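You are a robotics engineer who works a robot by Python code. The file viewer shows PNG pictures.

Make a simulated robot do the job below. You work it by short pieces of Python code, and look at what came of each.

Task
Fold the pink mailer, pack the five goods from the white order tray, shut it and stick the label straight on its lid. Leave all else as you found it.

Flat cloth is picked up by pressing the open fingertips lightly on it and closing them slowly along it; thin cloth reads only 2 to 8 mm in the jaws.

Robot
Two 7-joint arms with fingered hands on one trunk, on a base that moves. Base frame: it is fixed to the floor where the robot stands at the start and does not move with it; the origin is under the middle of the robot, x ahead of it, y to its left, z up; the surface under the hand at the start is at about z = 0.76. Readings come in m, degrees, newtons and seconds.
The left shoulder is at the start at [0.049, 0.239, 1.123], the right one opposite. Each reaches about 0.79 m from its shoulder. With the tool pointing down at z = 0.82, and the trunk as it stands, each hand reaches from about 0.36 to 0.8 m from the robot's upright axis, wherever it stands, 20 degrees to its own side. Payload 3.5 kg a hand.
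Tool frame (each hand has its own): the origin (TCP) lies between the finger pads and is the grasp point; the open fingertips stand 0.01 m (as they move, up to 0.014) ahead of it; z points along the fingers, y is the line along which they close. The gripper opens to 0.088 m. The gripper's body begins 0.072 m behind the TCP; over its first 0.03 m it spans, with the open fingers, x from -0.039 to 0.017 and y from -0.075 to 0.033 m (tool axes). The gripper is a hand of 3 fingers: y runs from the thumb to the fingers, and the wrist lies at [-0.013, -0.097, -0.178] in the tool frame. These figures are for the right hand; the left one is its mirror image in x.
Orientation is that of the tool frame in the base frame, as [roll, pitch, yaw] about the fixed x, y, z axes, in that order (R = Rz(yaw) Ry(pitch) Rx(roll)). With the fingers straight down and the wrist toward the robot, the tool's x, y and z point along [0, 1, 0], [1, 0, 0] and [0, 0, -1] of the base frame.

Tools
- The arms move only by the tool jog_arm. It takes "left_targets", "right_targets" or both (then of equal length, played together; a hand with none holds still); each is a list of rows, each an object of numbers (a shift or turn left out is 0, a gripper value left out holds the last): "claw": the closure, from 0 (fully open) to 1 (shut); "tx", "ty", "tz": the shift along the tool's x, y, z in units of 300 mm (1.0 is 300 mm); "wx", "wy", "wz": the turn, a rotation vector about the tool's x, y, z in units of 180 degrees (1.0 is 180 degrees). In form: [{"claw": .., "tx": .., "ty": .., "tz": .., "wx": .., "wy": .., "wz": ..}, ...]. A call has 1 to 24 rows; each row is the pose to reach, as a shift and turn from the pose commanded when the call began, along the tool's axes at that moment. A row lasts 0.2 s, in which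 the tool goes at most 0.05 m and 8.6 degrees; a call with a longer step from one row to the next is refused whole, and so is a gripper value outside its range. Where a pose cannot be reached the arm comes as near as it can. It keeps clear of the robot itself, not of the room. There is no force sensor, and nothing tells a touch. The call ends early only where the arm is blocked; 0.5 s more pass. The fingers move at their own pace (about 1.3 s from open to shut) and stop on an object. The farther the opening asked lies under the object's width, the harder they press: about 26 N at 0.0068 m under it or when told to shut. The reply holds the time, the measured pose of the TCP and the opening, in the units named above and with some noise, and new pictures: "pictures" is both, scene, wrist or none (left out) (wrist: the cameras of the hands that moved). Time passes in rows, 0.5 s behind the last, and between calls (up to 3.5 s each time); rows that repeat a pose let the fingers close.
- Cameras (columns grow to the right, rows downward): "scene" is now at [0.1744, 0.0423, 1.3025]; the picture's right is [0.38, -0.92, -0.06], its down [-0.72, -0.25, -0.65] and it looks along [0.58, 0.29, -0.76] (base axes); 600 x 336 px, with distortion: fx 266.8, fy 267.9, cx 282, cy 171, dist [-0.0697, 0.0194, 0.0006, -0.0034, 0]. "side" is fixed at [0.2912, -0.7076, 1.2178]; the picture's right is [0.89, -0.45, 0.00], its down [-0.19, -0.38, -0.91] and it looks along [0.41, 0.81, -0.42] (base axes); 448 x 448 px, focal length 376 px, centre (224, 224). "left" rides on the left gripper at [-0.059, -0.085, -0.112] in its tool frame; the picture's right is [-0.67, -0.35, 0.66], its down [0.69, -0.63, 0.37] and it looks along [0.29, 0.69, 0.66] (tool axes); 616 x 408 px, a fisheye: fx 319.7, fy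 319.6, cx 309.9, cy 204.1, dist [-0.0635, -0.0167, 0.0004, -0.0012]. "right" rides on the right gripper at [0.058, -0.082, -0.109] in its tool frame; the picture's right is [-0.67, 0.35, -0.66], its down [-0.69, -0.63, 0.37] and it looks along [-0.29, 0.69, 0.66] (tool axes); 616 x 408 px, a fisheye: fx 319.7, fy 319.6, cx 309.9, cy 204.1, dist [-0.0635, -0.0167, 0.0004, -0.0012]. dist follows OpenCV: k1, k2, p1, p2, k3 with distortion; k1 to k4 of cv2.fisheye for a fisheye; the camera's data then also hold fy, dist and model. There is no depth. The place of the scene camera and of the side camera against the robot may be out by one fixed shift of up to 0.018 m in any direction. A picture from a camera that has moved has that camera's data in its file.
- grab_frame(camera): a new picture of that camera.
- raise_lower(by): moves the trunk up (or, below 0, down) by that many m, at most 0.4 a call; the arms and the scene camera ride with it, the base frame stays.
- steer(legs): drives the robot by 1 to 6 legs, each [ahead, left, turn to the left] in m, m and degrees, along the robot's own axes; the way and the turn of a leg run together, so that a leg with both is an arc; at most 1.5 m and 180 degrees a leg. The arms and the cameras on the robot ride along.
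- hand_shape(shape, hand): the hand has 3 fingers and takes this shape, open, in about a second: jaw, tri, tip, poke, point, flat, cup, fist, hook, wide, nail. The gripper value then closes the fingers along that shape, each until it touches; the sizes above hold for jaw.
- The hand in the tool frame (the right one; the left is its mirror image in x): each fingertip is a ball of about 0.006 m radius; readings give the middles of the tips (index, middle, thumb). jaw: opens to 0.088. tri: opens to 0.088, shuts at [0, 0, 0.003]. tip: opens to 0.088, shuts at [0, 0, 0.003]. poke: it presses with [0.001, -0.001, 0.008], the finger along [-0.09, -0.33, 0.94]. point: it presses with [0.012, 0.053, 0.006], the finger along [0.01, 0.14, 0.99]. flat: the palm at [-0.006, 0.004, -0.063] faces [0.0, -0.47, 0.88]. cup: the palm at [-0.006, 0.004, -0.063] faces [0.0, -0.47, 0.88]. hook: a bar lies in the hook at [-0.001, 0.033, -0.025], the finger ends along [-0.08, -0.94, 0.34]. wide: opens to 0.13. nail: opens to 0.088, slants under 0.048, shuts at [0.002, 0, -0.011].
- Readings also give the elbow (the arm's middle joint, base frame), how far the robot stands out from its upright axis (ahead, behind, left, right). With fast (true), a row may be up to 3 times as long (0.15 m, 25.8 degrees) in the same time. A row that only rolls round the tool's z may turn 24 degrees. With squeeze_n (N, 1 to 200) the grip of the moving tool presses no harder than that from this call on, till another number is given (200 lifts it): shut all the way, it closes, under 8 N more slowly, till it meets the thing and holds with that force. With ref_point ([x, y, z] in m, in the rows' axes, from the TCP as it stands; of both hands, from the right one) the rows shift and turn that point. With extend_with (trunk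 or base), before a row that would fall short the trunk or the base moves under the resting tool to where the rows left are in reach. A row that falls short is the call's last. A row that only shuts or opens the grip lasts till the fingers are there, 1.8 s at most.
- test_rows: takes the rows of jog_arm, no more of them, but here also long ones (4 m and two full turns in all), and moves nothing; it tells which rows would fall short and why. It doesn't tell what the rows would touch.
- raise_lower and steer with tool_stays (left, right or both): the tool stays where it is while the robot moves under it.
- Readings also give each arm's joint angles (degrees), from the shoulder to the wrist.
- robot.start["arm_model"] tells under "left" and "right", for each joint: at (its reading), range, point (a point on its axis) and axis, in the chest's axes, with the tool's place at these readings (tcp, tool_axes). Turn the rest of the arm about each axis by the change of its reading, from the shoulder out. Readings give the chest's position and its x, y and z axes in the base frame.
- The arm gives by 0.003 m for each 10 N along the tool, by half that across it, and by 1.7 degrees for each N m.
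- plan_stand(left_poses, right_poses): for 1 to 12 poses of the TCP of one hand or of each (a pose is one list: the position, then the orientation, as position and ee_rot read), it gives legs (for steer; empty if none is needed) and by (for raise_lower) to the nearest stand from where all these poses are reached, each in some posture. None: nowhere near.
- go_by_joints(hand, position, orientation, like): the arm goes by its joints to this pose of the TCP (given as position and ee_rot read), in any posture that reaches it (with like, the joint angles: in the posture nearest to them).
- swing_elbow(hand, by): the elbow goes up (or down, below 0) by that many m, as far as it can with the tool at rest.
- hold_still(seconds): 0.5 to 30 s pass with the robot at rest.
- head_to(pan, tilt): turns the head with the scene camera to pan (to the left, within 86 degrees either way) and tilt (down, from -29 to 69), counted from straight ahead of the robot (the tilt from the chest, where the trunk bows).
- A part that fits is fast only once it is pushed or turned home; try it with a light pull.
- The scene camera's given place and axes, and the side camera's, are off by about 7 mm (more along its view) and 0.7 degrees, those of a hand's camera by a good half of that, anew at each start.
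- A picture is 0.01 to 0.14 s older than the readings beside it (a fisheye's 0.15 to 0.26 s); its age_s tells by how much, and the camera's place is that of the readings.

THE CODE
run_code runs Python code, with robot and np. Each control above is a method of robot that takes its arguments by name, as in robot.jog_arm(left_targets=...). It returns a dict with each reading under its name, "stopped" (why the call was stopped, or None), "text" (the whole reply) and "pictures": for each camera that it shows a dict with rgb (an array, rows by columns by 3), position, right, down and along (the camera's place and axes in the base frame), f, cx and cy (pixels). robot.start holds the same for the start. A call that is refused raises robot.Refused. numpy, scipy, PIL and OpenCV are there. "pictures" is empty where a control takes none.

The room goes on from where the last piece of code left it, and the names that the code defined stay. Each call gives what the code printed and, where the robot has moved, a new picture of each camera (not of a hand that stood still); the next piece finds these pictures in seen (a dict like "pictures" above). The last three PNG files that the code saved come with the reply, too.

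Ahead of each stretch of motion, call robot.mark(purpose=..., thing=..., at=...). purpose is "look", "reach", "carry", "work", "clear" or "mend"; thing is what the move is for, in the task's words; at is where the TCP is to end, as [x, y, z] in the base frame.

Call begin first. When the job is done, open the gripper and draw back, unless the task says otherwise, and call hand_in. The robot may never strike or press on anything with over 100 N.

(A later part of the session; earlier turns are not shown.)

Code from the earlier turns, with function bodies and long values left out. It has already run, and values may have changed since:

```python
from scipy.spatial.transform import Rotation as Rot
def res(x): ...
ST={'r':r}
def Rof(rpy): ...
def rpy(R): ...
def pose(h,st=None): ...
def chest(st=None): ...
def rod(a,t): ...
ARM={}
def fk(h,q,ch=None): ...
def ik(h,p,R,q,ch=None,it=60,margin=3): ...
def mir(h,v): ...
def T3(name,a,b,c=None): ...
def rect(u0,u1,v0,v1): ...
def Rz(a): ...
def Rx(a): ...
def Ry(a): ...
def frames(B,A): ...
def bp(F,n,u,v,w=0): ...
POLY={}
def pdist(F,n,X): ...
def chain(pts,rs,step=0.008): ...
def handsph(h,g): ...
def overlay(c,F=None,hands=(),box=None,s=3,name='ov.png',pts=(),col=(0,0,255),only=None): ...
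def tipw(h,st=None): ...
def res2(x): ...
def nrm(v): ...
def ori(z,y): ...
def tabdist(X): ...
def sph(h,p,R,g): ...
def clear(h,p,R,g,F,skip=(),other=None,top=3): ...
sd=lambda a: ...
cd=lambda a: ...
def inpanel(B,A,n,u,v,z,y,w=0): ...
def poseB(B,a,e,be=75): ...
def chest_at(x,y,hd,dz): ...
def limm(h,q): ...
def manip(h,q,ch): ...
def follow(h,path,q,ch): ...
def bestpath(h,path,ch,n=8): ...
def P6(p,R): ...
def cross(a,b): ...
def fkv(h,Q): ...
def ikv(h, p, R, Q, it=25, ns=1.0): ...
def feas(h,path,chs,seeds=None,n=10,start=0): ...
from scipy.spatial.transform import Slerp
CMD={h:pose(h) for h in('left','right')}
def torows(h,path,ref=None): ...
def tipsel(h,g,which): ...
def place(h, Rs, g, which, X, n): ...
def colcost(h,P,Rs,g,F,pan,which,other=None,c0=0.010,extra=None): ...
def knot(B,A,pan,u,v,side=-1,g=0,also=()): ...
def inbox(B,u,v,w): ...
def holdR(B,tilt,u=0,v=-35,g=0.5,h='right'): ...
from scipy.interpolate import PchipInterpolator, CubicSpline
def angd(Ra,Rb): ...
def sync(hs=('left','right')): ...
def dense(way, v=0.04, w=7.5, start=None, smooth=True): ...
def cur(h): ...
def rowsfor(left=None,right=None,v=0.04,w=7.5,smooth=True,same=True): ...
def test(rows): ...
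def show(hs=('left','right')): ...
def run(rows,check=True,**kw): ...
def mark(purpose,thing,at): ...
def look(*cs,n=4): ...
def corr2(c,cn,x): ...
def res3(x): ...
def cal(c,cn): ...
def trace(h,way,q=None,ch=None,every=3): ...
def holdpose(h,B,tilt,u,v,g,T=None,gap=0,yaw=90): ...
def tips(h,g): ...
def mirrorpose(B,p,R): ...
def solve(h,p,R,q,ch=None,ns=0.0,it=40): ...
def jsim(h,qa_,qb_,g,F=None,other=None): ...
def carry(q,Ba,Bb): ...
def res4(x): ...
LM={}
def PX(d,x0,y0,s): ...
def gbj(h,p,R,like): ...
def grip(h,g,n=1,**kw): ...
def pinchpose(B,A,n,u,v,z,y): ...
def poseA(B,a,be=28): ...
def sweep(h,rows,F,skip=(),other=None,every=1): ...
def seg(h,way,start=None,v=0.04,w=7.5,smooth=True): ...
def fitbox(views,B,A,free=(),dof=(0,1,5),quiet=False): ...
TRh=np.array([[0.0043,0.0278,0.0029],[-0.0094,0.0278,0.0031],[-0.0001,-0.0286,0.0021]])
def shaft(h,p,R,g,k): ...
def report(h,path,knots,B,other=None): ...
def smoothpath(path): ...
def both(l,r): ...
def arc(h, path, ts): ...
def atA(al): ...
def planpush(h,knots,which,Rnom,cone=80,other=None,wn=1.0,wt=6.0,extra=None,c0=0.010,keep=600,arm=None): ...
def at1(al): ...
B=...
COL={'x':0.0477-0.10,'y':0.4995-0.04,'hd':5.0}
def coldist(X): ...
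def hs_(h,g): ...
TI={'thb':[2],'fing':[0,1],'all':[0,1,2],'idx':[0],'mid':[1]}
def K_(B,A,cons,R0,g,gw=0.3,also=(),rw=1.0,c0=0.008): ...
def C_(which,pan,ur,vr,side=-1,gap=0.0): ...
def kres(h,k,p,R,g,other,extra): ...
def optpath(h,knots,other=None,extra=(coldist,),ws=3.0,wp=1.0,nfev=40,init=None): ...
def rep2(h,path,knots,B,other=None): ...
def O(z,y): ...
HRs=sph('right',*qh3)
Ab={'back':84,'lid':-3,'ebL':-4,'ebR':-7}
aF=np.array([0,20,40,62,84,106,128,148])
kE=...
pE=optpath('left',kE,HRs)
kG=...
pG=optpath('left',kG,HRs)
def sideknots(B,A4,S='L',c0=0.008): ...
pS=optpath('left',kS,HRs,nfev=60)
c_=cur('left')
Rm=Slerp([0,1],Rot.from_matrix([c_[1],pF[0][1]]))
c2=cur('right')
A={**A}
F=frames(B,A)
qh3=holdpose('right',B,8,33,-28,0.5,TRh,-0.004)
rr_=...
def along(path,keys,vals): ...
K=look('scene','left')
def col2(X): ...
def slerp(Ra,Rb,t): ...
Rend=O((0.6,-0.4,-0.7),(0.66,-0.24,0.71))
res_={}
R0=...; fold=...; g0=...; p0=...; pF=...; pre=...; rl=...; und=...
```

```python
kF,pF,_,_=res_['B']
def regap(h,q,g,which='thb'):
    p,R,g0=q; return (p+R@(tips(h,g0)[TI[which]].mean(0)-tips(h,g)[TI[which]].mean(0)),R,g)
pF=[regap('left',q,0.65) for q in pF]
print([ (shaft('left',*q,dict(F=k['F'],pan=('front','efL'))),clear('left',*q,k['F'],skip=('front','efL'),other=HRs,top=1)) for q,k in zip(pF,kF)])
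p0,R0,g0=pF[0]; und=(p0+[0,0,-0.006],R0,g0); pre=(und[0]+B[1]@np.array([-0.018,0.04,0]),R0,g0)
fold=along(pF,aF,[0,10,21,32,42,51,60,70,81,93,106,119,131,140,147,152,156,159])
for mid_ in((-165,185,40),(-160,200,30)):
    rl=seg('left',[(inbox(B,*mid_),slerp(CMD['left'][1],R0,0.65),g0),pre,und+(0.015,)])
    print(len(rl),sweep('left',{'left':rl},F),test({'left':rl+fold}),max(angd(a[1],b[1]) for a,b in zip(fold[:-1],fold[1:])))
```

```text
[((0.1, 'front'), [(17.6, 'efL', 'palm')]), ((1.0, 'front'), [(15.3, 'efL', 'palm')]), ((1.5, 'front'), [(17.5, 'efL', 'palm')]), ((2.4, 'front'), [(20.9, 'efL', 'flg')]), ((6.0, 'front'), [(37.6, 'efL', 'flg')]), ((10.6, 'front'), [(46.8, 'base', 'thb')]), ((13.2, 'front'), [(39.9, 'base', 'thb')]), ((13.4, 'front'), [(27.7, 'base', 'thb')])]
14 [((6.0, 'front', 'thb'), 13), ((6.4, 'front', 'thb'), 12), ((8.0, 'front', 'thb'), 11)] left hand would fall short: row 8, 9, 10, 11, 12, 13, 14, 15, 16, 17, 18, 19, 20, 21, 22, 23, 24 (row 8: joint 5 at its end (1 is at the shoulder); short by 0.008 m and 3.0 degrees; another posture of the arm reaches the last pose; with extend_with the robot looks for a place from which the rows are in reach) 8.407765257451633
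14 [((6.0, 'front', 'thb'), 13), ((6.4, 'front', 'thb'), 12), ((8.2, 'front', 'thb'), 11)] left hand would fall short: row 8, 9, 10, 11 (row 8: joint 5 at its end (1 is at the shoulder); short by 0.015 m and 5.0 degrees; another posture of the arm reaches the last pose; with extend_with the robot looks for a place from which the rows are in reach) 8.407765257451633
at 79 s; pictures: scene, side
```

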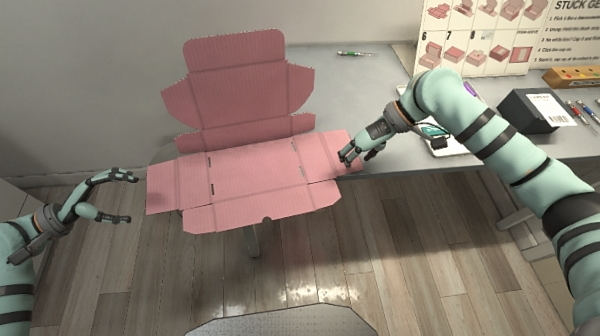

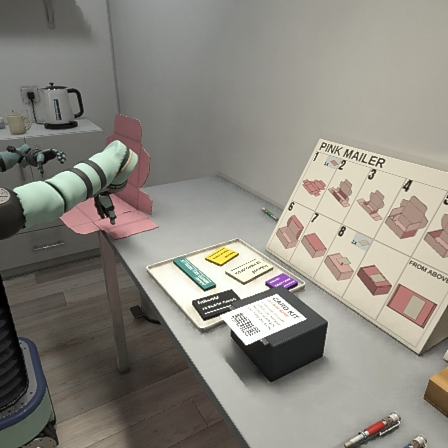

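```python
trace('left',[(inbox(B,-160,200,30),slerp(CMD['left'][1],R0,0.65),g0),pre,und]+fold[::3],every=3)
sc,QS,E=feas('left',[pre[:2],und[:2]]+[q[:2] for q in fold[::3]],[chest()],n=30)
seen_=[]
for j in np.argsort(-sc[0])[:14]:
    q=QS[0,0,j]
    if all(np.abs(q-s_).max()>15 for s_ in seen_): seen_.append(q); print(int(sc[0,j]),np.round(q),np.round(QS[-1,0,j]),np.round(fk('left',q)[2][3],2),np.round(fk('left',q)[2][5],2))
```

```text
0 [  2.  21.  17.  95. 144. -90. -12.] err 0 marg 20 elbow [-0.05  0.77  0.84]
3 [  -4.    8.   23.   96.  150. -101.  -34.] err 0 marg 14 elbow [-0.08  0.71  0.82]
6 [  -4.   -3.   25.   91.  158. -115.  -54.] err 0 marg 6 elbow [-0.08  0.65  0.82]
9 [   1.  -10.   26.   80.  163. -131.  -72.] err 21 marg 1 elbow [-0.05  0.62  0.82]
12 [   3.  -15.   19.   78.  157. -122.  -90.] err 0 marg 7 elbow [-0.03  0.59  0.82]
15 [ -3.  -8.   5. 102. 128. -84. -81.] err 0 marg 15 elbow [-0.06  0.62  0.82]
18 [ -4.  -4.  -6. 114.  96. -51. -64.] err 0 marg 19 elbow [-0.07  0.63  0.82]
21 [ -0.  -8.  -9. 111.  55. -33. -41.] err 0 marg 15 elbow [-0.05  0.61  0.82]
28 [  4.  22. -26.  74. -47. 101. -12.] [ 12.  24. -33. 112. -21. -21.  58.] [-0.04  0.76  0.83] [0.19 0.71 0.66]
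28 [  9.  30. -40.  74. -32.  99. -22.] [  7.  16. -26. 112.   3. -18.  25.] [-0.02  0.79  0.85] [0.19 0.71 0.66]
27 [  1.  12. -11.  74. -65. 107.  -5.] [ 21.  36. -46. 112. -39. -33.  93.] [-0.05  0.71  0.82] [0.19 0.71 0.66]
at 79 s; pictures: none, as the robot has not moved
```

```python
Rk=[O((0.6,-0.8,0.0),(0.2,0.15,-1)),O((0.5,-0.75,-0.4),(0.75,0.2,-0.6)),O((0.4,-0.5,-0.8),(0.9,0.1,0.3)),O((0.35,-0.25,-0.9),(0.9,0,0.35))]
fr=Slerp([0,45,95,148],Rot.from_matrix(Rk))
kF=[K_(B,{**Ab,'front':a},[C_('fing','front',(-132,-127) if a<50 else (-129,-124),(55,85) if a<60 else (45,70))],fr(a).as_matrix(),0.25,also=('efL',),rw=2.0) for a in aF]
pF=optpath('left',kF,HRs,extra=(col2,),nfev=60); rep2('left',pF,kF,B,HRs)
p0,R0,g0=pF[0]; und=(p0+[0,0,-0.007],R0,g0); pre=(und[0]+B[1]@np.array([-0.028,0.03,0]),R0,g0)
rl=seg('left',[(inbox(B,-175,170,50),slerp(CMD['left'][1],R0,0.6),g0),pre,und+(0.015,)])
vals=[0,7,15,22,29,36,43,50,57,64,72,81,92,104,117,130,140,147,152,156,159]
fold=along(pF,aF,vals)
print(len(rl),sweep('left',{'left':rl},F),test({'left':rl+fold}),[round(angd(a[1],b[1])) for a,b in zip(fold[:-1],fold[1:])])
trace('left',[rl[5],pre,und]+fold[::3],every=4);
```

```text
opt cost 15.6
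[-130   34   24] z [ 0.48 -0.56 -0.68] y [-0.03  0.76 -0.65] g0.01 [[-132, 69, -10]] (1.8, 'front') [(47.5, 'base', 'idx'), (49.9, 'front', 'palm')]
[-134   31   39] z [ 0.32 -0.53 -0.78] y [ 0.05  0.84 -0.55] g0.00 [[-131, 71, -12]] (0.6, 'front') [(47.6, 'base', 'idx'), (49.1, 'front', 'palm')]
[-139   31   51] z [ 0.56 -0.52 -0.64] y [ 0.26  0.84 -0.47] g0.12 [[-132, 67, -14]] (2.1, 'front') [(50.7, 'front', 'palm'), (52.7, 'base', 'idx')]
[-135   30   58] z [ 0.42 -0.58 -0.7 ] y [ 0.59  0.76 -0.27] g0.21 [[-129, 60, -13]] (4.0, 'front') [(50.0, 'front', 'palm'), (50.9, 'base', 'mid')]
[-121   36   59] z [ 0.32 -0.53 -0.78] y [ 0.83  0.55 -0.04] g0.25 [[-128, 58, -10]] (4.1, 'front') [(45.8, 'base', 'mid'), (51.5, 'front', 'palm')]
[-101   42   53] z [ 0.3  -0.45 -0.84] y [0.92 0.36 0.14] g0.24 [[-127, 57, -8]] (1.9, 'front') [(44.2, 'base', 'mid'), (52.0, 'base', 'idx')]
[-84  47  42] z [ 0.3  -0.39 -0.87] y [0.95 0.22 0.23] g0.24 [[-126, 57, -9]] (6.6, 'front') [(37.6, 'base', 'mid'), (41.5, 'table', 'mid')]
[-71  50  29] z [ 0.3  -0.35 -0.89] y [0.95 0.15 0.26] g0.23 [[-125, 57, -10]] (11.0, 'front') [(26.4, 'base', 'mid'), (28.0, 'table', 'mid')]
20 [((-5.2, 'front', 'idx'), 19), ((-2.4, 'front', 'idx'), 18), ((6.2, 'efL', 'idx'), 13)] left hand would fall short: row 7, 8, 9, 10, 11, 12, 13, 14, 15, 16, 17, 18, 19, 20 (row 7: the arm would meet the robot's body; short by 0.005 m and 3.0 degrees; another posture of the arm reaches the last pose; with extend_with the robot looks for a place from which the rows are in reach) [5, 5, 3, 7, 7, 6, 8, 8, 8, 9, 10, 9, 9, 7, 6, 2, 2, 0, 0, 0]
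0 [ -1.  23.  15. 101. 136. -81.  -1.] err 0 marg 28 elbow [-0.07  0.78  0.84]
4 [-21.  17.  10. 125. 105. -55.  22.] err 0 marg 19 elbow [-0.17  0.73  0.86]
8 [-28.   3.  -2. 139.  52. -56.  71.] err 0 marg 5 elbow [-0.19  0.65  0.86]
12 [-26. -11. -21. 141.  12. -79. 114.] err 0 marg 3 elbow [-0.17  0.58  0.86]
16 [  -9.  -19.  -33.  129.    7. -121.  165.] err 0 marg 4 elbow [-0.08  0.54  0.84]
20 [   1.  -18.  -37.  124.    5. -130.  164.] err 0 marg 5 elbow [-0.04  0.55  0.84]
24 [   1.   -5.  -45.  129.   -4. -112.  146.] err 0 marg 15 elbow [-0.05  0.61  0.82]
28 [  11.   10.  -46.  130.    5. -107.  128.] err 0 marg 14 elbow [-0.    0.69  0.82]
32 [ 25.  27. -51. 123.   9. -92. 112.] err 0 marg 21 elbow [0.07 0.77 0.85]
at 79 s; pictures: scene, side
```

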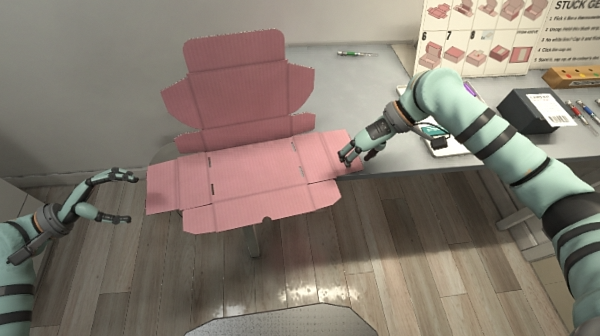

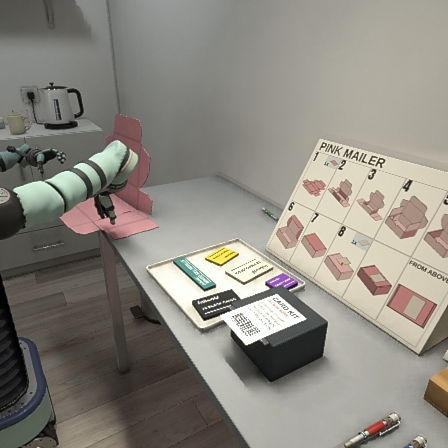

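```python
names=[k for k,v in globals().items() if callable(v) and getattr(v,'__module__',None) in ('__main__',None) and not k.startswith('_')]
K=look('scene','side','left','right')
print(K.keys())
```

```text
up (img, box=None, s=3, name='a.png')
proj (c, X)
ray (c, uv)
onz (c, uv, z)
tri (obs)
ortho (c, z, xr, yr, res=0.0005, name=None, grid=0.05)
grab (cam, n=4)
px (p, x0, y0, s)
corr (c, p)
res (x)
cal (c, cn)
Rof (rpy)
rpy (R)
pose (h, st=None)
chest (st=None)
rod (a, t)
fk (h, q, ch=None)
ik (h, p, R, q, ch=None, it=60, margin=3)
mir (h, v)
T3 (name, a, b, c=None)
rect (u0, u1, v0, v1)
Rz (a)
Rx (a)
Ry (a)
frames (B, A)
bp (F, n, u, v, w=0)
pdist (F, n, X)
chain (pts, rs, step=0.008)
tips (h, g)
handsph (h, g)
overlay (c, F=None, hands=(), box=None, s=3, name='ov.png', pts=(), col=(0, 0, 255), only=None)
tipw (h, st=None)
res2 (x)
nrm (v)
ori (z, y)
tabdist (X)
sph (h, p, R, g)
clear (h, p, R, g, F, skip=(), other=None, top=3)
sd (a)
cd (a)
inpanel (B, A, n, u, v, z, y, w=0)
poseA (B, a, be=28)
poseB (B, a, e, be=75)
chest_at (x, y, hd, dz)
limm (h, q)
manip (h, q, ch)
follow (h, path, q, ch)
bestpath (h, path, ch, n=8)
P6 (p, R)
cross (a, b)
fkv (h, Q)
ikv (h, p, R, Q, it=25, ns=1.0)
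feas (h, path, chs, seeds=None, n=10, start=0)
torows (h, path, ref=None)
tipsel (h, g, which)
place (h, Rs, g, which, X, n)
colcost (h, P, Rs, g, F, pan, which, other=None, c0=0.01, extra=None)
knot (B, A, pan, u, v, side=-1, g=0, also=())
planpush (h, knots, which, Rnom, cone=80, other=None, wn=1.0, wt=6.0, extra=None, c0=0.01, keep=600, arm=None)
report (h, path, knots, B, other=None)
inbox (B, u, v, w)
holdR (B, tilt, u=0, v=-35, g=0.5, h='right')
angd (Ra, Rb)
sync (hs=('left', 'right'))
dense (way, v=0.04, w=7.5, start=None, smooth=True)
cur (h)
rowsfor (left=None, right=None, v=0.04, w=7.5, smooth=True, same=True)
test (rows)
show (hs=('left', 'right'))
run (rows, check=True, **kw)
mark (purpose, thing, at)
look (*cs, n=4)
corr2 (c, cn, x)
res3 (x)
holdpose (h, B, tilt, u, v, g, T=None, gap=0, yaw=90)
trace (h, way, q=None, ch=None, every=3)
mirrorpose (B, p, R)
solve (h, p, R, q, ch=None, ns=0.0, it=40)
jsim (h, qa_, qb_, g, F=None, other=None)
carry (q, Ba, Bb)
res4 (x)
fitbox (views, B, A, free=(), dof=(0, 1, 5), quiet=False)
PX (d, x0, y0, s)
gbj (h, p, R, like)
grip (h, g, n=1, **kw)
pinchpose (B, A, n, u, v, z, y)
sweep (h, rows, F, skip=(), other=None, every=1)
seg (h, way, start=None, v=0.04, w=7.5, smooth=True)
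shaft (h, p, R, g, k)
smoothpath (path)
both (l, r)
arc (h, path, ts)
atA (al)
at1 (al)
coldist (X)
hs_ (h, g)
K_ (B, A, cons, R0, g, gw=0.3, also=(), rw=1.0, c0=0.008)
C_ (which, pan, ur, vr, side=-1, gap=0.0)
kres (h, k, p, R, g, other, extra)
rep2 (h, path, knots, B, other=None)
O (z, y)
sideknots (B, A4, S='L', c0=0.008)
along (path, keys, vals)
col2 (X)
slerp (Ra, Rb, t)
regap (h, q, g, which='thb')
dict_keys(['scene', 'side', 'left', 'right'])
at 79 s; pictures: none, as the robot has not moved
```

```python
F=frames(B,A)
overlay(K['scene'],F,s=2,name='a.png')
overlay(K['side'],F,s=2,name='b.png')
print(B,A,COL)
print(ST['r']['text'])
```

```text
(array([0.44249486, 0.46920202, 0.7613    ]), array([[ 0.98095218, -0.19424939,  0.        ],
       [ 0.19424939,  0.98095218,  0.        ],
       [ 0.        ,  0.        ,  1.        ]])) {'back': np.float64(83.73646267527793), 'lid': np.float64(-2.887460511869285), 'ebL': np.float64(-4.062126764293042), 'ebR': np.float64(-7.328606790021983), 'oL': np.float64(-1.764417579060546)} {'x': -0.064, 'y': 0.4121, 'hd': 5.6}
t: 78.8
left_position: [0.3198, 0.6965, 0.8469]
left_ee_rot: [122.7, 55.0, 28.1]
left_gripper_width: 0.0611
left_shape: jaw
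left_fingertips: [[-0.0053, 0.0371, 0.0032], [0.0088, 0.0369, 0.0029], [-0.0004, -0.037, 0.002]]
left_joint angles: [5.1, 25.7, 14.2, 94.6, 142.4, -87.1, -4.8]
left_elbow: [-0.0355, 0.7979, 0.8463]
right_position: [0.4199, 0.2389, 0.8131]
right_ee_rot: [178.8, 4.9, -165.4]
right_gripper_width: 0.0356
right_shape: jaw
right_fingertips: [[0.0051, 0.0231, 0.0025], [-0.0091, 0.0238, 0.0035], [0.0004, -0.0237, 0.0018]]
right_joint angles: [37.5, 54.4, -26.2, 97.3, 121.7, -93.3, -41.8]
right_elbow: [0.2003, -0.0133, 0.9699]
trunk travel left (down, up): [-0.2, 0.254]
robot x, y, heading: [-0.064, 0.4121, 5.6]
stands out: [0.537, 0.26, 0.492, 0.534]
chest position: [-0.0415, 0.4183, 1.1224]
chest axes: [[0.9799, 0.0995, -0.1728], [-0.101, 0.9949, 0.0001], [0.1719, 0.0174, 0.985]]
head pan, tilt: [-8.1, 48.1]
at 79 s; pictures: a.png, b.png
```

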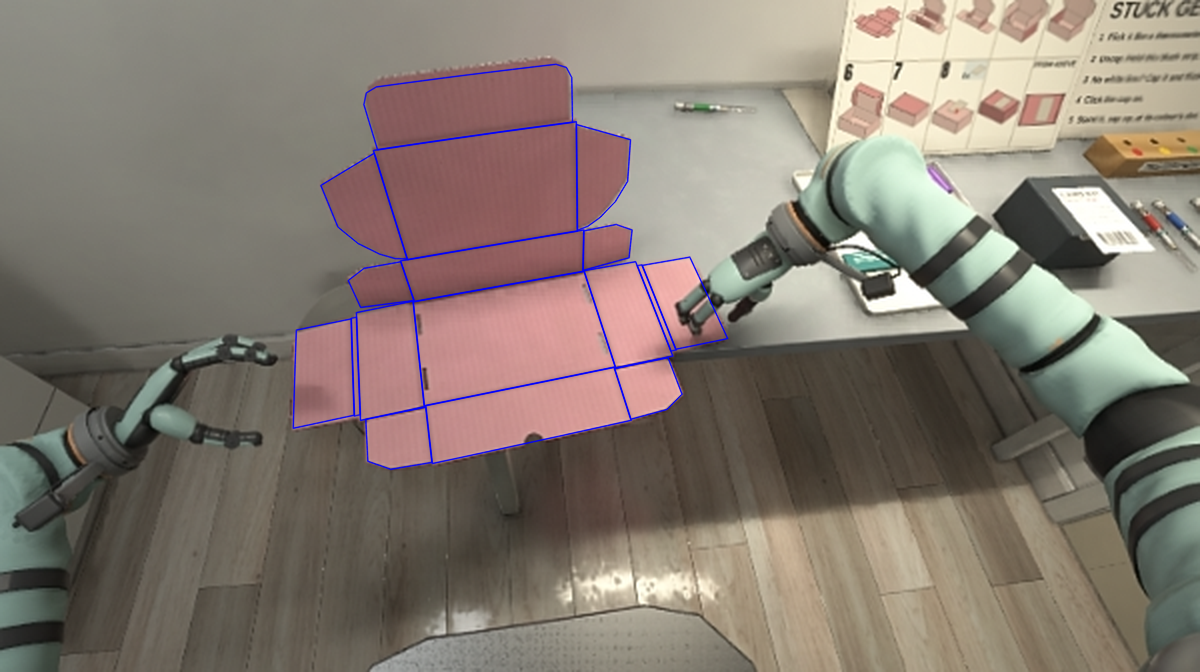

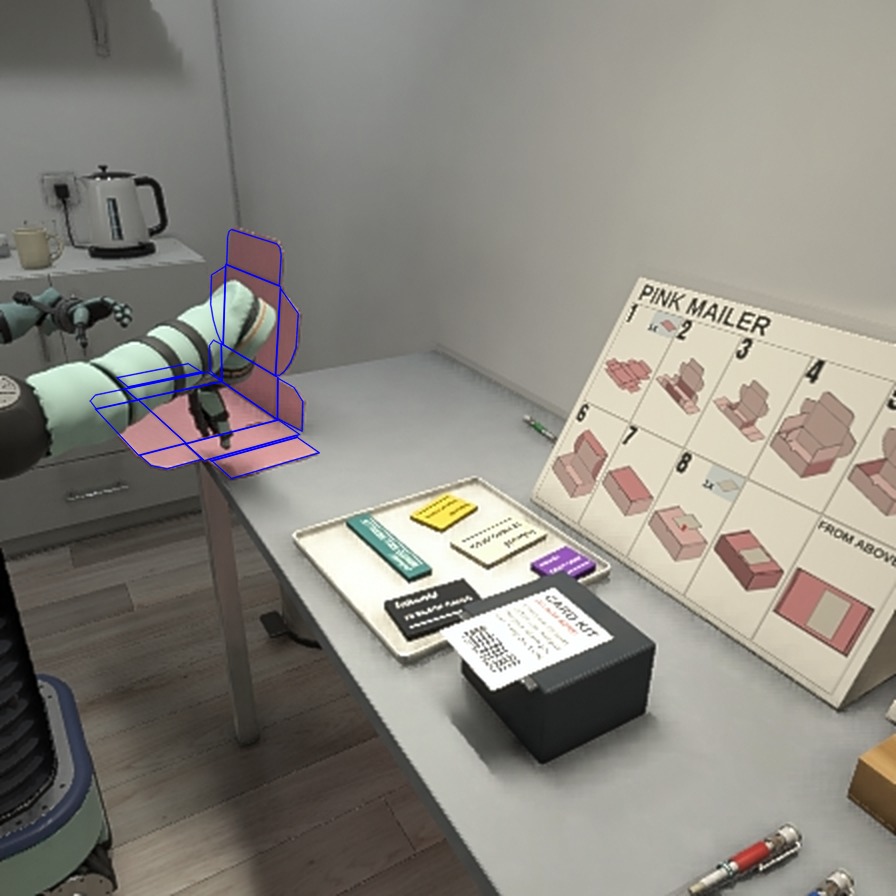

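```python
np.set_printoptions(suppress=True,linewidth=170,precision=3)
for k,v in POLY.items(): print(k,np.round(v*1000).astype(int).tolist())
print(LM)
print(ARM['left']['lim'].tolist(), ARM['right']['lim'].tolist())
def pp(path,Bx=None):
    Bx=Bx or B
    for p,R,g in path: print(np.round((p-Bx[0])@Bx[1]*1000), 'z',np.round(Bx[1].T@R[:,2],2),'y',np.round(Bx[1].T@R[:,1],2),'g %.2f'%g)
print(res_.keys(), type(res_['B']), len(res_['B']))
```

```text
base [[-72, -110], [72, -110], [72, 110], [-72, 110]]
front [[-140, -108], [-72, -108], [-72, 108], [-140, 108]]
back [[72, -108], [141, -108], [141, 108], [72, 108]]
lid [[141, -100], [277, -100], [277, 100], [141, 100]]
tuck [[277, -96], [322, -96], [332, -91], [336, -81], [336, 81], [332, 91], [322, 96], [277, 96]]
efL [[-74, 108], [-74, 173], [-123, 173], [-137, 151], [-139, 108]]
ebL [[140, 108], [137, 151], [121, 173], [74, 173], [74, 108]]
dL [[275, 100], [250, 159], [199, 159], [174, 146], [156, 128], [146, 113], [142, 100]]
oL [[-73, 110], [73, 110], [73, 180], [-73, 180]]
sL [[-66, 180], [66, 180], [66, 186], [-66, 186]]
iL [[-65, 186], [65, 186], [65, 253], [-65, 253]]
efR [[-139, -108], [-137, -151], [-123, -173], [-74, -173], [-74, -108]]
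ebR [[74, -108], [74, -173], [121, -173], [137, -151], [140, -108]]
dR [[142, -100], [146, -113], [156, -128], [174, -146], [199, -159], [250, -159], [275, -100]]
oR [[-73, -180], [73, -180], [73, -110], [-73, -110]]
sR [[-66, -186], [66, -186], [66, -180], [-66, -180]]
iR [[-65, -253], [65, -253], [65, -186], [-65, -186]]
{'BFL': ('base', -72.4, 109.6), 'BBL': ('base', 72.4, 109.6), 'HL': ('back', 141, 101.5), 'FTL': ('front', -140, 108), 'EFL': ('efL', -122.7, 174), 'EBL': ('ebL', 121.2, 174), 'IFL': ('iL', -65.4, 253.3), 'IBL': ('iL', 65.4, 253.3), 'DFL': ('dL', 250, 159), 'DNL': ('dL', 199, 159), 'LL': ('lid', 276, 99), 'OFL': ('oL', -73, 180), 'OBL': ('oL', 73, 180), 'BTL': ('back', 140, 108), 'EFbL': ('efL', -74, 173.5), 'EBbL': ('ebL', 74, 173.5), 'EFcL': ('efL', -137, 151), 'EBcL': ('ebL', 137, 151), 'TL': ('tuck', 333, 88), 'BFR': ('base', -72.4, -109.6), 'BBR': ('base', 72.4, -109.6), 'HR': ('back', 141, -101.5), 'FTR': ('front', -140, -108), 'EFR': ('efR', -122.7, -174), 'EBR': ('ebR', 121.2, -174), 'IFR': ('iR', -65.4, -253.3), 'IBR': ('iR', 65.4, -253.3), 'DFR': ('dR', 250, -159), 'DNR': ('dR', 199, -159), 'LR': ('lid', 276, -99), 'OFR': ('oR', -73, -180), 'OBR': ('oR', 73, -180), 'BTR': ('back', 140, -108), 'EFbR': ('efR', -74, -173.5), 'EBbR': ('ebR', 74, -173.5), 'EFcR': ('efR', -137, -151), 'EBcR': ('ebR', 137, -151), 'TR': ('tuck', 333, -88)}
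[[-66.0, 170.0], [-23.0, 147.0], [-147.0, 147.0], [2.0, 144.0], [-164.0, 164.0], [-164.0, 164.0], [-172.0, 172.0]] [[-66.0, 170.0], [-23.0, 147.0], [-147.0, 147.0], [2.0, 144.0], [-164.0, 164.0], [-164.0, 164.0], [-172.0, 172.0]]
dict_keys(['A', 'B', 'C']) <class 'tuple'> 4
at 79 s; pictures: none, as the robot has not moved
```

```python
for k in 'AB':
    print(k,[type(x) for x in res_[k]])
    for x in res_[k]:
        if isinstance(x,list) and isinstance(x[0],tuple): pp(x)
        elif isinstance(x,list) and isinstance(x[0],dict): print([ (k_['A'].get('front')) for k_ in x])
        else: print(x)
print('pE'); pp(pE); print([{a:round(float(b)) for a,b in k['A'].items() if a in('front','efL')} for k in kE])
print('pG'); pp(pG); print([{a:round(float(b)) for a,b in k['A'].items() if a in('back','ebL')} for k in kG])
print('pS'); pp(pS)
print('cur'); pp([cur('left'),cur('right'),qh3])
```

```text
A [<class 'list'>, <class 'list'>, <class 'list'>, <class 'list'>]
[np.int64(0), np.int64(20), np.int64(40), np.int64(62), np.int64(84), np.int64(106), np.int64(128), np.int64(148)]
[-130.   85.  -12.] z [-0.01 -0.97  0.25] y [ 1.   -0.02 -0.06] g 0.97
[-133.   90.    5.] z [-0.02 -0.94  0.35] y [ 1.   -0.04 -0.06] g 0.86
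[-128.   82.   29.] z [-0.05 -0.81 -0.58] y [ 0.9  -0.29  0.33] g 0.97
[-114.   62.   47.] z [ 0.08 -0.66 -0.75] y [ 0.8  -0.41  0.45] g 1.00
[-95.  60.  58.] z [ 0.16 -0.59 -0.79] y [ 0.84 -0.34  0.43] g 1.00
[-75.  60.  61.] z [ 0.38 -0.52 -0.77] y [ 0.76 -0.3   0.58] g 0.92
[-52.  59.  51.] z [ 0.46 -0.48 -0.75] y [ 0.73 -0.27  0.63] g 0.98
[-35.  58.  38.] z [ 0.5  -0.46 -0.73] y [ 0.72 -0.26  0.65] g 1.00
[-115.  227.   83.] z [-0.18 -0.96 -0.22] y [ 0.87 -0.26  0.42] g 0.45
[-145.  207.   75.] z [-0.17 -0.98 -0.14] y [ 0.91 -0.21  0.35] g 0.61
[-166.  187.   64.] z [-0.15 -0.99 -0.05] y [ 0.95 -0.16  0.28] g 0.76
[-178.  168.   51.] z [-0.12 -0.99  0.03] y [ 0.97 -0.11  0.19] g 0.91
[-180.  147.   29.] z [-0.09 -0.99  0.12] y [ 0.99 -0.07  0.11] g 0.97
[-172.  126.   -7.] z [-0.04 -0.98  0.19] y [ 1.   -0.04  0.01] g 0.97
[-163.  112.  -20.] z [-0.01 -0.97  0.25] y [ 1.   -0.02 -0.06] g 0.97
[-153.  100.  -20.] z [-0.01 -0.97  0.25] y [ 1.   -0.02 -0.06] g 0.97
[-142.   90.  -20.] z [-0.01 -0.97  0.25] y [ 1.   -0.02 -0.06] g 0.97
[-130.   85.  -19.] z [-0.01 -0.97  0.25] y [ 1.   -0.02 -0.06] g 0.97
[-130.   85.  -12.] z [-0.01 -0.97  0.25] y [ 1.   -0.02 -0.06] g 0.97
[-133.   88.   -5.] z [-0.01 -0.95  0.3 ] y [ 1.   -0.03 -0.06] g 0.92
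[-133.   90.    6.] z [-0.03 -0.95  0.3 ] y [ 1.   -0.04 -0.03] g 0.86
[-131.   88.   20.] z [-0.1  -0.97 -0.22] y [ 0.97 -0.15  0.21] g 0.92
[-127.   81.   31.] z [-0.04 -0.8  -0.6 ] y [ 0.89 -0.3   0.34] g 0.97
[-121.   72.   39.] z [ 0.01 -0.74 -0.67] y [ 0.85 -0.35  0.39] g 0.98
[-115.   64.   46.] z [ 0.07 -0.68 -0.73] y [ 0.81 -0.4   0.44] g 1.00
[-107.   60.   52.] z [ 0.11 -0.64 -0.76] y [ 0.81 -0.38  0.44] g 1.00
[-98.  59.  57.] z [ 0.15 -0.6  -0.79] y [ 0.83 -0.35  0.43] g 1.00
[-88.  60.  61.] z [ 0.25 -0.56 -0.79] y [ 0.81 -0.32  0.49] g 0.97
[-75.  60.  61.] z [ 0.38 -0.52 -0.77] y [ 0.76 -0.3   0.58] g 0.92
[-61.  59.  56.] z [ 0.43 -0.49 -0.76] y [ 0.74 -0.28  0.61] g 0.96
[-49.  59.  49.] z [ 0.47 -0.47 -0.75] y [ 0.73 -0.27  0.63] g 0.99
[-41.  58.  43.] z [ 0.49 -0.46 -0.74] y [ 0.72 -0.26  0.64] g 0.99
[-36.  58.  39.] z [ 0.5  -0.46 -0.73] y [ 0.72 -0.26  0.65] g 1.00
[-34.  58.  36.] z [ 0.5  -0.46 -0.73] y [ 0.72 -0.26  0.65] g 1.00
[-33.  58.  34.] z [ 0.5  -0.46 -0.73] y [ 0.72 -0.26  0.65] g 1.00
[-33.  59.  33.] z [ 0.5  -0.46 -0.73] y [ 0.72 -0.26  0.65] g 1.00
B [<class 'list'>, <class 'list'>, <class 'list'>, <class 'list'>]
[np.int64(0), np.int64(20), np.int64(40), np.int64(62), np.int64(84), np.int64(106), np.int64(128), np.int64(148)]
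[-138.   77.    5.] z [ 0.47 -0.88  0.09] y [-0.29 -0.06  0.95] g 0.86
[-131.   77.   26.] z [ 0.47 -0.88 -0.03] y [-0.22 -0.14  0.96] g 0.84
[-121.   74.   44.] z [ 0.46 -0.87 -0.18] y [-0.1  -0.25  0.96] g 0.82
[-103.   60.   61.] z [ 0.43 -0.83 -0.37] y [ 0.1  -0.36  0.93] g 0.77
[-81.  53.  69.] z [ 0.47 -0.72 -0.5 ] y [ 0.31 -0.4   0.86] g 0.74
[-57.  53.  69.] z [ 0.56 -0.58 -0.59] y [ 0.48 -0.35  0.8 ] g 0.76
[-37.  53.  62.] z [ 0.58 -0.5  -0.64] y [ 0.56 -0.31  0.76] g 0.76
[-22.  53.  49.] z [ 0.59 -0.47 -0.65] y [ 0.59 -0.3   0.75] g 0.75
[-99. 236.  84.] z [-0.11 -0.94 -0.32] y [ 0.77 -0.28  0.58] g 0.37
[-119.  226.   80.] z [-0.04 -0.95 -0.31] y [ 0.7  -0.25  0.67] g 0.45
[-136.  215.   76.] z [ 0.03 -0.95 -0.3 ] y [ 0.63 -0.22  0.75] g 0.52
[-151.  203.   70.] z [ 0.1  -0.95 -0.28] y [ 0.54 -0.19  0.82] g 0.59
[-163.  192.   64.] z [ 0.17 -0.95 -0.26] y [ 0.45 -0.16  0.88] g 0.66
[-172.  180.   57.] z [ 0.23 -0.95 -0.22] y [ 0.35 -0.13  0.93] g 0.74
[-178.  168.   50.] z [ 0.29 -0.94 -0.18] y [ 0.24 -0.11  0.96] g 0.81
[-181.  155.   42.] z [ 0.34 -0.93 -0.13] y [ 0.13 -0.09  0.99] g 0.86
[-181.  142.   28.] z [ 0.39 -0.92 -0.08] y [ 0.02 -0.08  1.  ] g 0.86
[-179.  128.   12.] z [ 0.42 -0.91 -0.02] y [-0.1  -0.07  0.99] g 0.86
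[-176.  115.    0.] z [ 0.45 -0.89  0.04] y [-0.21 -0.06  0.98] g 0.86
[-172.  105.   -3.] z [ 0.47 -0.88  0.09] y [-0.29 -0.06  0.95] g 0.86
[-164.   95.   -3.] z [ 0.47 -0.88  0.09] y [-0.29 -0.06  0.95] g 0.86
[-152.   86.   -3.] z [ 0.47 -0.88  0.09] y [-0.29 -0.06  0.95] g 0.86
[-138.   77.   -2.] z [ 0.47 -0.88  0.09] y [-0.29 -0.06  0.95] g 0.86
[-138.   77.    5.] z [ 0.47 -0.88  0.09] y [-0.29 -0.06  0.95] g 0.86
[-135.   76.   16.] z [ 0.47 -0.88  0.03] y [-0.26 -0.1   0.96] g 0.85
[-131.   77.   27.] z [ 0.47 -0.88 -0.03] y [-0.21 -0.15  0.97] g 0.84
[-126.   77.   37.] z [ 0.46 -0.88 -0.12] y [-0.15 -0.21  0.97] g 0.83
[-119.   73.   45.] z [ 0.46 -0.87 -0.2 ] y [-0.08 -0.26  0.96] g 0.81
[-113.   67.   53.] z [ 0.45 -0.85 -0.28] y [ 0.   -0.31  0.95] g 0.79
[-105.   61.   59.] z [ 0.43 -0.83 -0.35] y [ 0.08 -0.35  0.93] g 0.77
[-95.  56.  65.] z [ 0.45 -0.79 -0.42] y [ 0.18 -0.38  0.91] g 0.76
[-84.  53.  69.] z [ 0.47 -0.74 -0.49] y [ 0.28 -0.4   0.87] g 0.75
[-71.  53.  70.] z [ 0.51 -0.67 -0.54] y [ 0.38 -0.38  0.84] g 0.75
[-57.  53.  69.] z [ 0.56 -0.58 -0.59] y [ 0.48 -0.35  0.8 ] g 0.76
[-45.  53.  65.] z [ 0.57 -0.54 -0.62] y [ 0.53 -0.33  0.78] g 0.76
[-34.  53.  60.] z [ 0.59 -0.5  -0.64] y [ 0.57 -0.31  0.76] g 0.76
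[-27.  53.  55.] z [ 0.59 -0.49 -0.64] y [ 0.58 -0.3   0.76] g 0.76
[-22.  53.  50.] z [ 0.59 -0.47 -0.65] y [ 0.59 -0.3   0.75] g 0.75
[-20.  53.  47.] z [ 0.59 -0.47 -0.65] y [ 0.59 -0.3   0.75] g 0.75
[-18.  54.  44.] z [ 0.59 -0.47 -0.65] y [ 0.59 -0.3   0.75] g 0.75
[-17.  54.  41.] z [ 0.59 -0.47 -0.65] y [ 0.59 -0.3   0.75] g 0.75
pE
[-119.  144.   29.] z [ 0.35  0.   -0.94] y [0.87 0.36 0.33] g 0.27
[-101.  145.   28.] z [ 0.33 -0.06 -0.94] y [0.92 0.24 0.3 ] g 0.29
[-84. 140.  30.] z [ 0.32 -0.14 -0.94] y [0.94 0.17 0.3 ] g 0.30
[-71. 127.  32.] z [ 0.33 -0.25 -0.91] y [0.94 0.14 0.3 ] g 0.31
[-62. 106.  34.] z [ 0.36 -0.35 -0.86] y [0.93 0.17 0.32] g 0.35
[-59.  85.  38.] z [ 0.44 -0.44 -0.78] y [0.9  0.27 0.35] g 0.53
[-64.  71.  39.] z [ 0.38 -0.48 -0.79] y [0.93 0.19 0.33] g 0.67
[{'front': 84, 'efL': 0}, {'front': 84, 'efL': 25}, {'front': 84, 'efL': 50}, {'front': 84, 'efL': 75}, {'front': 84, 'efL': 100}, {'front': 84, 'efL': 125}, {'front': 84, 'efL': 148}]
pG
[119. 151.  32.] z [-0.17 -0.91 -0.37] y [ 0.98 -0.17 -0.02] g 0.32
[ 99. 148.  34.] z [-0.17 -0.91 -0.37] y [ 0.98 -0.17 -0.02] g 0.30
[ 82. 138.  36.] z [-0.17 -0.92 -0.36] y [ 0.99 -0.17 -0.02] g 0.30
[ 69. 122.  37.] z [-0.16 -0.92 -0.35] y [ 0.99 -0.17 -0.01] g 0.31
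[ 63. 103.  38.] z [-0.16 -0.93 -0.33] y [ 0.99 -0.17 -0.  ] g 0.36
[60. 84. 40.] z [-0.17 -0.94 -0.31] y [ 0.98 -0.18  0.01] g 0.55
[66. 72. 39.] z [-0.13 -0.95 -0.28] y [ 0.99 -0.15  0.03] g 0.69
[{'back': 84, 'ebL': 0}, {'back': 84, 'ebL': 25}, {'back': 84, 'ebL': 50}, {'back': 84, 'ebL': 75}, {'back': 84, 'ebL': 100}, {'back': 84, 'ebL': 125}, {'back': 84, 'ebL': 148}]
pS
[-46. 191. -14.] z [ 0.72 -0.21  0.66] y [ 0.43  0.89 -0.18] g 0.42
[-40. 187.  16.] z [ 0.68 -0.48  0.55] y [0.5  0.86 0.14] g 0.47
[-33. 173.  45.] z [ 0.58 -0.73  0.36] y [0.57 0.68 0.45] g 0.47
[-25. 150.  71.] z [ 0.43 -0.9   0.09] y [0.61 0.36 0.71] g 0.40
[-29. 115.  88.] z [ 0.17 -0.91 -0.37] y [ 0.54 -0.22  0.81] g 0.37
[-11. 100.  76.] z [ 0.07 -0.81 -0.59] y [ 0.31 -0.54  0.78] g 0.38
[ 3. 93. 67.] z [ 0.04 -0.59 -0.81] y [ 0.11 -0.8   0.59] g 0.43
[ 1. 94. 55.] z [ 0.03 -0.39 -0.92] y [ 0.03 -0.92  0.39] g 0.56
[-0. 98. 49.] z [ 0.03 -0.25 -0.97] y [-0.01 -0.97  0.25] g 0.70
[ -9. 102.  42.] z [ 0.04 -0.19 -0.98] y [-0.   -0.98  0.19] g 0.80
[-10. 106.  39.] z [ 0.05 -0.15 -0.99] y [ 0.   -0.99  0.15] g 0.90
cur
[-76. 247.  86.] z [-0.18 -0.93 -0.31] y [ 0.82 -0.32  0.48] g 0.30
[ -67. -222.   52.] z [ 0.08  0.03 -1.  ] y [-0.06  1.    0.02] g 0.60
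[ 33. -28.   6.] z [ 0.14  0.02 -0.99] y [0.   1.   0.02] g 0.50
at 79 s; pictures: none, as the robot has not moved
```

```python
print(TI, TRh)
qh3=holdpose('right',B,4,20,-12,0.5,TRh,-0.005); pp([qh3])
HRs=sph('right',*qh3)
print(clear('right',*qh3,frames(B,{**A,'front':152}),skip=('base','table'),top=4))
TI['all']=[0,1,2]
aF=[0,20,40,62,84,106,128,148]
def RF(th,t,roll):
    n=np.array([-sd(th),0,-cd(th)]); z=np.array([0,-cd(t),0])-n*sd(t)
    return O(z,(cd(roll),0,-sd(roll)))
tF=[24,27,31,36,40,42,44,46]; rF=[-12,-12,-12,-12,-10,-8,-5,-2]
kF=[K_(B,{**A,'front':a},[C_('all','front',(-128,-122),(26,30))],RF(a,t,r),1.0,gw=3,also=('efL',),rw=6) for a,t,r in zip(aF,tF,rF)]
pF=optpath('left',kF,other=HRs); rep2('left',pF,kF,B,HRs)
print([round(float((coldist(sph('left',*q)[0])-sph('left',*q)[1]).min()),3) for q in pF])
```

```text
{'thb': [2], 'fing': [0, 1], 'all': [0, 1, 2], 'idx': [0], 'mid': [1]} [[ 0.004  0.028  0.003]
 [-0.009  0.028  0.003]
 [-0.    -0.029  0.002]]
[ 20. -12.   4.] z [ 0.07  0.02 -1.  ] y [0.   1.   0.02] g 0.50
[(15.9, 'front', 'idx'), (19.4, 'front', 'thb'), (22.9, 'lid', 'flg'), (25.4, 'dR', 'wr')]
opt cost 33.0
[-127   32  -14] z [ 0.01 -0.91  0.42] y [0.98 0.09 0.17] g1.00 [[-125, 28, -14]] (5.1, 'front') [(21.1, 'front', 'palm'), (22.6, 'efL', 'palm')]
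[-126   33    3] z [ 0.05 -0.88  0.47] y [0.98 0.14 0.16] g1.00 [[-122, 30, -14]] (3.5, 'front') [(17.0, 'base', 'mid'), (19.8, 'front', 'palm')]
[-121   29   21] z [ 0.1  -0.78  0.62] y [0.97 0.21 0.11] g0.99 [[-122, 26, -13]] (2.5, 'front') [(9.9, 'base', 'mid'), (21.8, 'base', 'idx')]
[-110   26   36] z [ 0.51 -0.5   0.7 ] y [0.51 0.83 0.23] g0.99 [[-122, 26, -12]] (-0.1, 'front') [(24.1, 'base', 'mid'), (42.2, 'front', 'palm')]
[-95  26  47] z [ 0.65 -0.57  0.5 ] y [0.37 0.81 0.45] g1.00 [[-122, 26, -14]] (0.6, 'front') [(33.9, 'base', 'mid'), (37.5, 'front', 'palm')]
[-74  27  57] z [ 0.66 -0.74  0.14] y [0.5  0.57 0.65] g1.00 [[-128, 26, -14]] (1.0, 'front') [(31.1, 'front', 'palm'), (33.7, 'efL', 'palm')]
[-52  27  54] z [ 0.56 -0.73 -0.39] y [0.81 0.38 0.46] g1.00 [[-128, 26, -14]] (1.2, 'front') [(36.6, 'front', 'palm'), (39.5, 'efL', 'palm')]
[-39  28  41] z [ 0.42 -0.71 -0.57] y [0.91 0.29 0.31] g1.00 [[-123, 27, -13]] (3.3, 'front') [(27.1, 'base', 'mid'), (28.7, 'table', 'mid')]
[0.027, 0.019, 0.015, 0.016, 0.016, 0.016, 0.019, 0.05]
at 79 s; pictures: none, as the robot has not moved
```

```python
tF=[20,23,27,31,35,38,41,44]
kF=[K_(B,{**A,'front':a},[C_('all','front',(-128,-122),(26,30))],RF(a,t,r),1.0,gw=3,also=('efL',),rw=6) for a,t,r in zip(aF,tF,rF)]
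pF=optpath('left',kF,other=HRs,extra=()); rep2('left',pF,kF,B,HRs)
def cold_at(X,x,y,hd):
    L=(X-np.array([x,y,0]))@Rz(hd); d=np.stack([np.abs(L[:,0])-0.16,np.abs(L[:,1])-0.125,L[:,2]-0.825],1)
    return np.linalg.norm(np.maximum(d,0),axis=1)+np.minimum(d.max(1),0)-0.042
def chest_for(x,y,hd,dz=0):
    r=ST['r']; x0,y0,h0=r['robot x, y, heading']; c=chest(); Q=Rz(hd-h0)
    return (np.array([x,y,dz])+Q@(c[0]-np.array([x0,y0,0])),Q@c[1])
def armscore(h,path,q0,stands):
    chs=[chest_for(*s) for s in stands]; cp=np.array([c[0] for c in chs]); cR=np.array([c[1] for c in chs]); Q=np.tile(np.array(q0,float),(len(chs),1))
    E=[];M=[];C=[];QS=[]
    for i,(p,R,g) in enumerate(path):
        Q,e,mg,ps=ikv(h,np.einsum('nji,nj->ni',cR,p-cp),cR.transpose(0,2,1)@R,Q,it=40 if i==0 else 14,ns=0.4); E.append(e);M.append(mg);QS.append(Q)
        X,rr,_=sph(h,p,R,g); W=np.einsum('nij,nkj->nki',cR,ps)+cp[:,None]; c=[]
        for s,w in zip(stands,W):
            fa=np.linspace(w[3],w[5],6); c.append(min((cold_at(X,*s[:3])-rr).min(),(cold_at(fa,*s[:3])-0.05).min()))
        C.append(c)
    return np.array(E).max(0),np.array(M).min(0),np.array(C).min(0),np.array(QS)
stands=[(x,y,hd,0) for x in(-0.064,-0.10,-0.14,-0.18) for y in (0.36,0.412,0.46) for hd in (5.6,15,25)]
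qL=ST['r']['left_joint angles']; qR=ST['r']['right_joint angles']
rs={}
rs['hold']=armscore('right',[qh3],qR,stands)
for n_,pth in(('F',pF),('E',pE),('G',pG),('S',pS)): rs[n_]=armscore('left',pth,qL,stands)
for i,s in enumerate(stands): print(s,' | '.join('%s e%3.0f m%3.0f c%4.0f'%(k,v[0][i],v[1][i],v[2][i]*1000) for k,v in rs.items()),'elb',round(rs['hold'][3][0,i,3]))
```

```text
opt cost 25.1
[-127   31  -14] z [ 0.04 -0.93  0.35] y [0.98 0.1  0.17] g1.00 [[-125, 28, -14]] (3.9, 'front') [(16.3, 'front', 'palm'), (17.7, 'efL', 'palm')]
[-127   31    4] z [ 0.17 -0.9   0.4 ] y [0.97 0.23 0.11] g1.00 [[-123, 28, -14]] (3.4, 'front') [(18.7, 'front', 'palm'), (19.8, 'efL', 'palm')]
[-123   31   22] z [ 0.36 -0.86  0.36] y [0.92 0.4  0.05] g1.00 [[-123, 28, -14]] (3.3, 'front') [(20.0, 'base', 'mid'), (21.5, 'front', 'palm')]
[-110   30   39] z [ 0.61 -0.76  0.21] y [ 0.78  0.62 -0.04] g1.00 [[-122, 28, -13]] (2.6, 'front') [(26.3, 'base', 'mid'), (30.9, 'front', 'palm')]
[-92  29  51] z [ 0.76 -0.65 -0.07] y [0.65 0.76 0.03] g0.99 [[-123, 28, -11]] (0.6, 'front') [(36.8, 'base', 'mid'), (39.4, 'front', 'palm')]
[-72  30  60] z [ 0.03 -0.88 -0.47] y [ 0.99 -0.04  0.13] g1.00 [[-128, 27, -14]] (-2.8, 'front') [(7.7, 'front', 'palm'), (11.8, 'efL', 'palm')]
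[-52  29  54] z [ 0.52 -0.72 -0.46] y [0.85 0.36 0.39] g1.00 [[-128, 28, -14]] (0.5, 'front') [(37.1, 'front', 'palm'), (39.7, 'efL', 'palm')]
[-39  29  41] z [ 0.4  -0.72 -0.57] y [0.92 0.28 0.28] g1.00 [[-123, 28, -13]] (2.8, 'front') [(26.8, 'base', 'mid'), (28.4, 'table', 'mid')]
(-0.064, 0.36, 5.6, 0) hold e  0 m 38 c 151 | F e 14 m  1 c -93 | E e  0 m  9 c -10 | G e  0 m 42 c 114 | S e107 m  1 c -70 elb 62
(-0.064, 0.36, 15, 0) hold e  0 m 50 c 171 | F e  7 m  1 c -99 | E e  0 m 15 c -29 | G e  0 m 20 c  91 | S e 97 m  1 c -72 elb 77
(-0.064, 0.36, 25, 0) hold e  0 m 55 c 201 | F e  0 m  1 c-111 | E e  0 m 20 c -48 | G e 58 m  1 c  95 | S e 81 m  1 c -70 elb 89
(-0.064, 0.412, 5.6, 0) hold e  0 m 45 c 162 | F e 71 m  1 c-119 | E e  0 m 12 c -35 | G e  0 m 40 c 101 | S e154 m  1 c -71 elb 70
(-0.064, 0.412, 15, 0) hold e  0 m 57 c 190 | F e 63 m  1 c-123 | E e  0 m 18 c -50 | G e  0 m 34 c  78 | S e144 m  1 c -74 elb 83
(-0.064, 0.412, 25, 0) hold e  0 m 50 c 219 | F e 57 m  1 c-126 | E e  0 m 17 c -57 | G e 19 m  8 c  70 | S e133 m  1 c -80 elb 94
(-0.064, 0.46, 5.6, 0) hold e  0 m 51 c 176 | F e127 m  1 c-124 | E e  0 m 16 c -50 | G e  0 m 38 c  88 | S e192 m  1 c -76 elb 76
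(-0.064, 0.46, 15, 0) hold e  0 m 57 c 205 | F e122 m  1 c-126 | E e  0 m 16 c -61 | G e  0 m 31 c  65 | S e183 m  1 c -80 elb 87
(-0.064, 0.46, 25, 0) hold e  0 m 46 c 233 | F e117 m  1 c-135 | E e  0 m 14 c -72 | G e219 m  1 c 161 | S e1353 m  1 c -40 elb 98
(-0.1, 0.36, 5.6, 0) hold e  0 m 34 c 160 | F e 27 m  1 c -94 | E e  0 m 14 c -12 | G e  0 m 23 c 112 | S e 75 m  1 c -69 elb 46
(-0.1, 0.36, 15, 0) hold e  0 m 48 c 174 | F e 26 m  1 c -97 | E e  0 m 21 c -34 | G e122 m  1 c 190 | S e 54 m  1 c -67 elb 65
(-0.1, 0.36, 25, 0) hold e  0 m 61 c 205 | F e 26 m  1 c-114 | E e  0 m 20 c -49 | G e 74 m  1 c 143 | S e 42 m  1 c  -8 elb 80
(-0.1, 0.412, 5.6, 0) hold e  0 m 42 c 166 | F e 86 m  1 c-116 | E e  0 m 18 c -38 | G e  0 m 38 c  98 | S e135 m  1 c -70 elb 57
(-0.1, 0.412, 15, 0) hold e  0 m 55 c 189 | F e 89 m  1 c-108 | E e  0 m 18 c -53 | G e206 m  1 c 188 | S e103 m  1 c -69 elb 72
(-0.1, 0.412, 25, 0) hold e  0 m 59 c 224 | F e 93 m  1 c-112 | E e  0 m 17 c -60 | G e 71 m  1 c 142 | S e1449 m  1 c -16 elb 85
(-0.1, 0.46, 5.6, 0) hold e  0 m 48 c 177 | F e144 m  1 c-124 | E e  0 m 17 c -54 | G e  0 m 36 c  85 | S e187 m  1 c -72 elb 63
(-0.1, 0.46, 15, 0) hold e  0 m 60 c 205 | F e150 m  1 c-124 | E e  0 m 16 c -63 | G e  3 m  9 c  71 | S e1322 m  1 c -29 elb 77
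(-0.1, 0.46, 25, 0) hold e  0 m 56 c 241 | F e156 m  1 c-122 | E e  0 m 14 c -72 | G e 49 m  1 c 107 | S e1437 m  1 c -20 elb 88
(-0.14, 0.36, 5.6, 0) hold e  7 m  8 c 196 | F e 41 m  1 c -92 | E e  0 m 21 c -15 | G e117 m  1 c 209 | S e  0 m  4 c  19 elb 10
(-0.14, 0.36, 15, 0) hold e  0 m 44 c 181 | F e 47 m  1 c-100 | E e  0 m 21 c -31 | G e 64 m  1 c 175 | S e  4 m  2 c  11 elb 48
(-0.14, 0.36, 25, 0) hold e  0 m 58 c 205 | F e 60 m  1 c-100 | E e  0 m 19 c -43 | G e112 m 23 c 119 | S e 73 m  1 c  24 elb 67
(-0.14, 0.412, 5.6, 0) hold e  0 m 31 c 181 | F e103 m  1 c-111 | E e  0 m 20 c -40 | G e203 m  1 c 218 | S e  0 m  2 c  18 elb 33
(-0.14, 0.412, 15, 0) hold e  0 m 51 c 191 | F e116 m  1 c-112 | E e  0 m 19 c -46 | G e 59 m  1 c 143 | S e 10 m  1 c  -3 elb 57
(-0.14, 0.412, 25, 0) hold e  0 m 60 c 221 | F e132 m  1 c-107 | E e  0 m 17 c -60 | G e 92 m 16 c 120 | S e 68 m  1 c -15 elb 73
(-0.14, 0.46, 5.6, 0) hold e  0 m 41 c 184 | F e163 m  1 c-118 | E e  0 m 18 c -54 | G e  3 m  9 c  90 | S e 10 m  1 c  -2 elb 43
(-0.14, 0.46, 15, 0) hold e  0 m 56 c 203 | F e179 m  1 c-120 | E e  0 m 16 c -64 | G e 47 m  9 c 120 | S e 51 m  1 c  -6 elb 63
(-0.14, 0.46, 25, 0) hold e  0 m 56 c 238 | F e1113 m  1 c  -2 | E e  0 m 15 c -61 | G e 85 m  1 c 160 | S e293 m  1 c  -3 elb 76
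(-0.18, 0.36, 5.6, 0) hold e 44 m 20 c 187 | F e 51 m  1 c -89 | E e  0 m 22 c  -7 | G e 65 m  1 c 192 | S e  3 m  7 c  23 elb 22
(-0.18, 0.36, 15, 0) hold e  4 m  9 c 212 | F e 69 m  1 c -92 | E e  0 m 21 c -25 | G e101 m 19 c 148 | S e164 m  1 c  22 elb 11
(-0.18, 0.36, 25, 0) hold e  0 m 48 c 208 | F e 93 m  1 c -94 | E e  0 m 19 c -24 | G e152 m 20 c 121 | S e107 m  1 c  21 elb 50
(-0.18, 0.412, 5.6, 0) hold e 25 m 11 c 202 | F e122 m  1 c -97 | E e  0 m 20 c -28 | G e 59 m  1 c 164 | S e  9 m  4 c  15 elb 13
(-0.18, 0.412, 15, 0) hold e  0 m 32 c 201 | F e143 m  1 c -96 | E e  0 m 19 c -42 | G e 93 m 22 c 131 | S e251 m  1 c  31 elb 34
(-0.18, 0.412, 25, 0) hold e  0 m 56 c 220 | F e1114 m  1 c   8 | E e  0 m 17 c -34 | G e139 m 19 c 108 | S e 99 m  1 c  34 elb 58
(-0.18, 0.46, 5.6, 0) hold e 49 m  1 c 225 | F e186 m  1 c-100 | E e  0 m 18 c -48 | G e 40 m  9 c 137 | S e 18 m  2 c   7 elb 3
(-0.18, 0.46, 15, 0) hold e  0 m 41 c 207 | F e210 m  1 c-101 | E e  0 m 16 c -48 | G e 89 m 22 c 114 | S e 70 m  1 c -19 elb 43
(-0.18, 0.46, 25, 0) hold e  0 m 54 c 234 | F e238 m  1 c-104 | E e  0 m 14 c -40 | G e127 m  1 c 156 | S e145 m  1 c  28 elb 62
at 79 s; pictures: none, as the robot has not moved
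```

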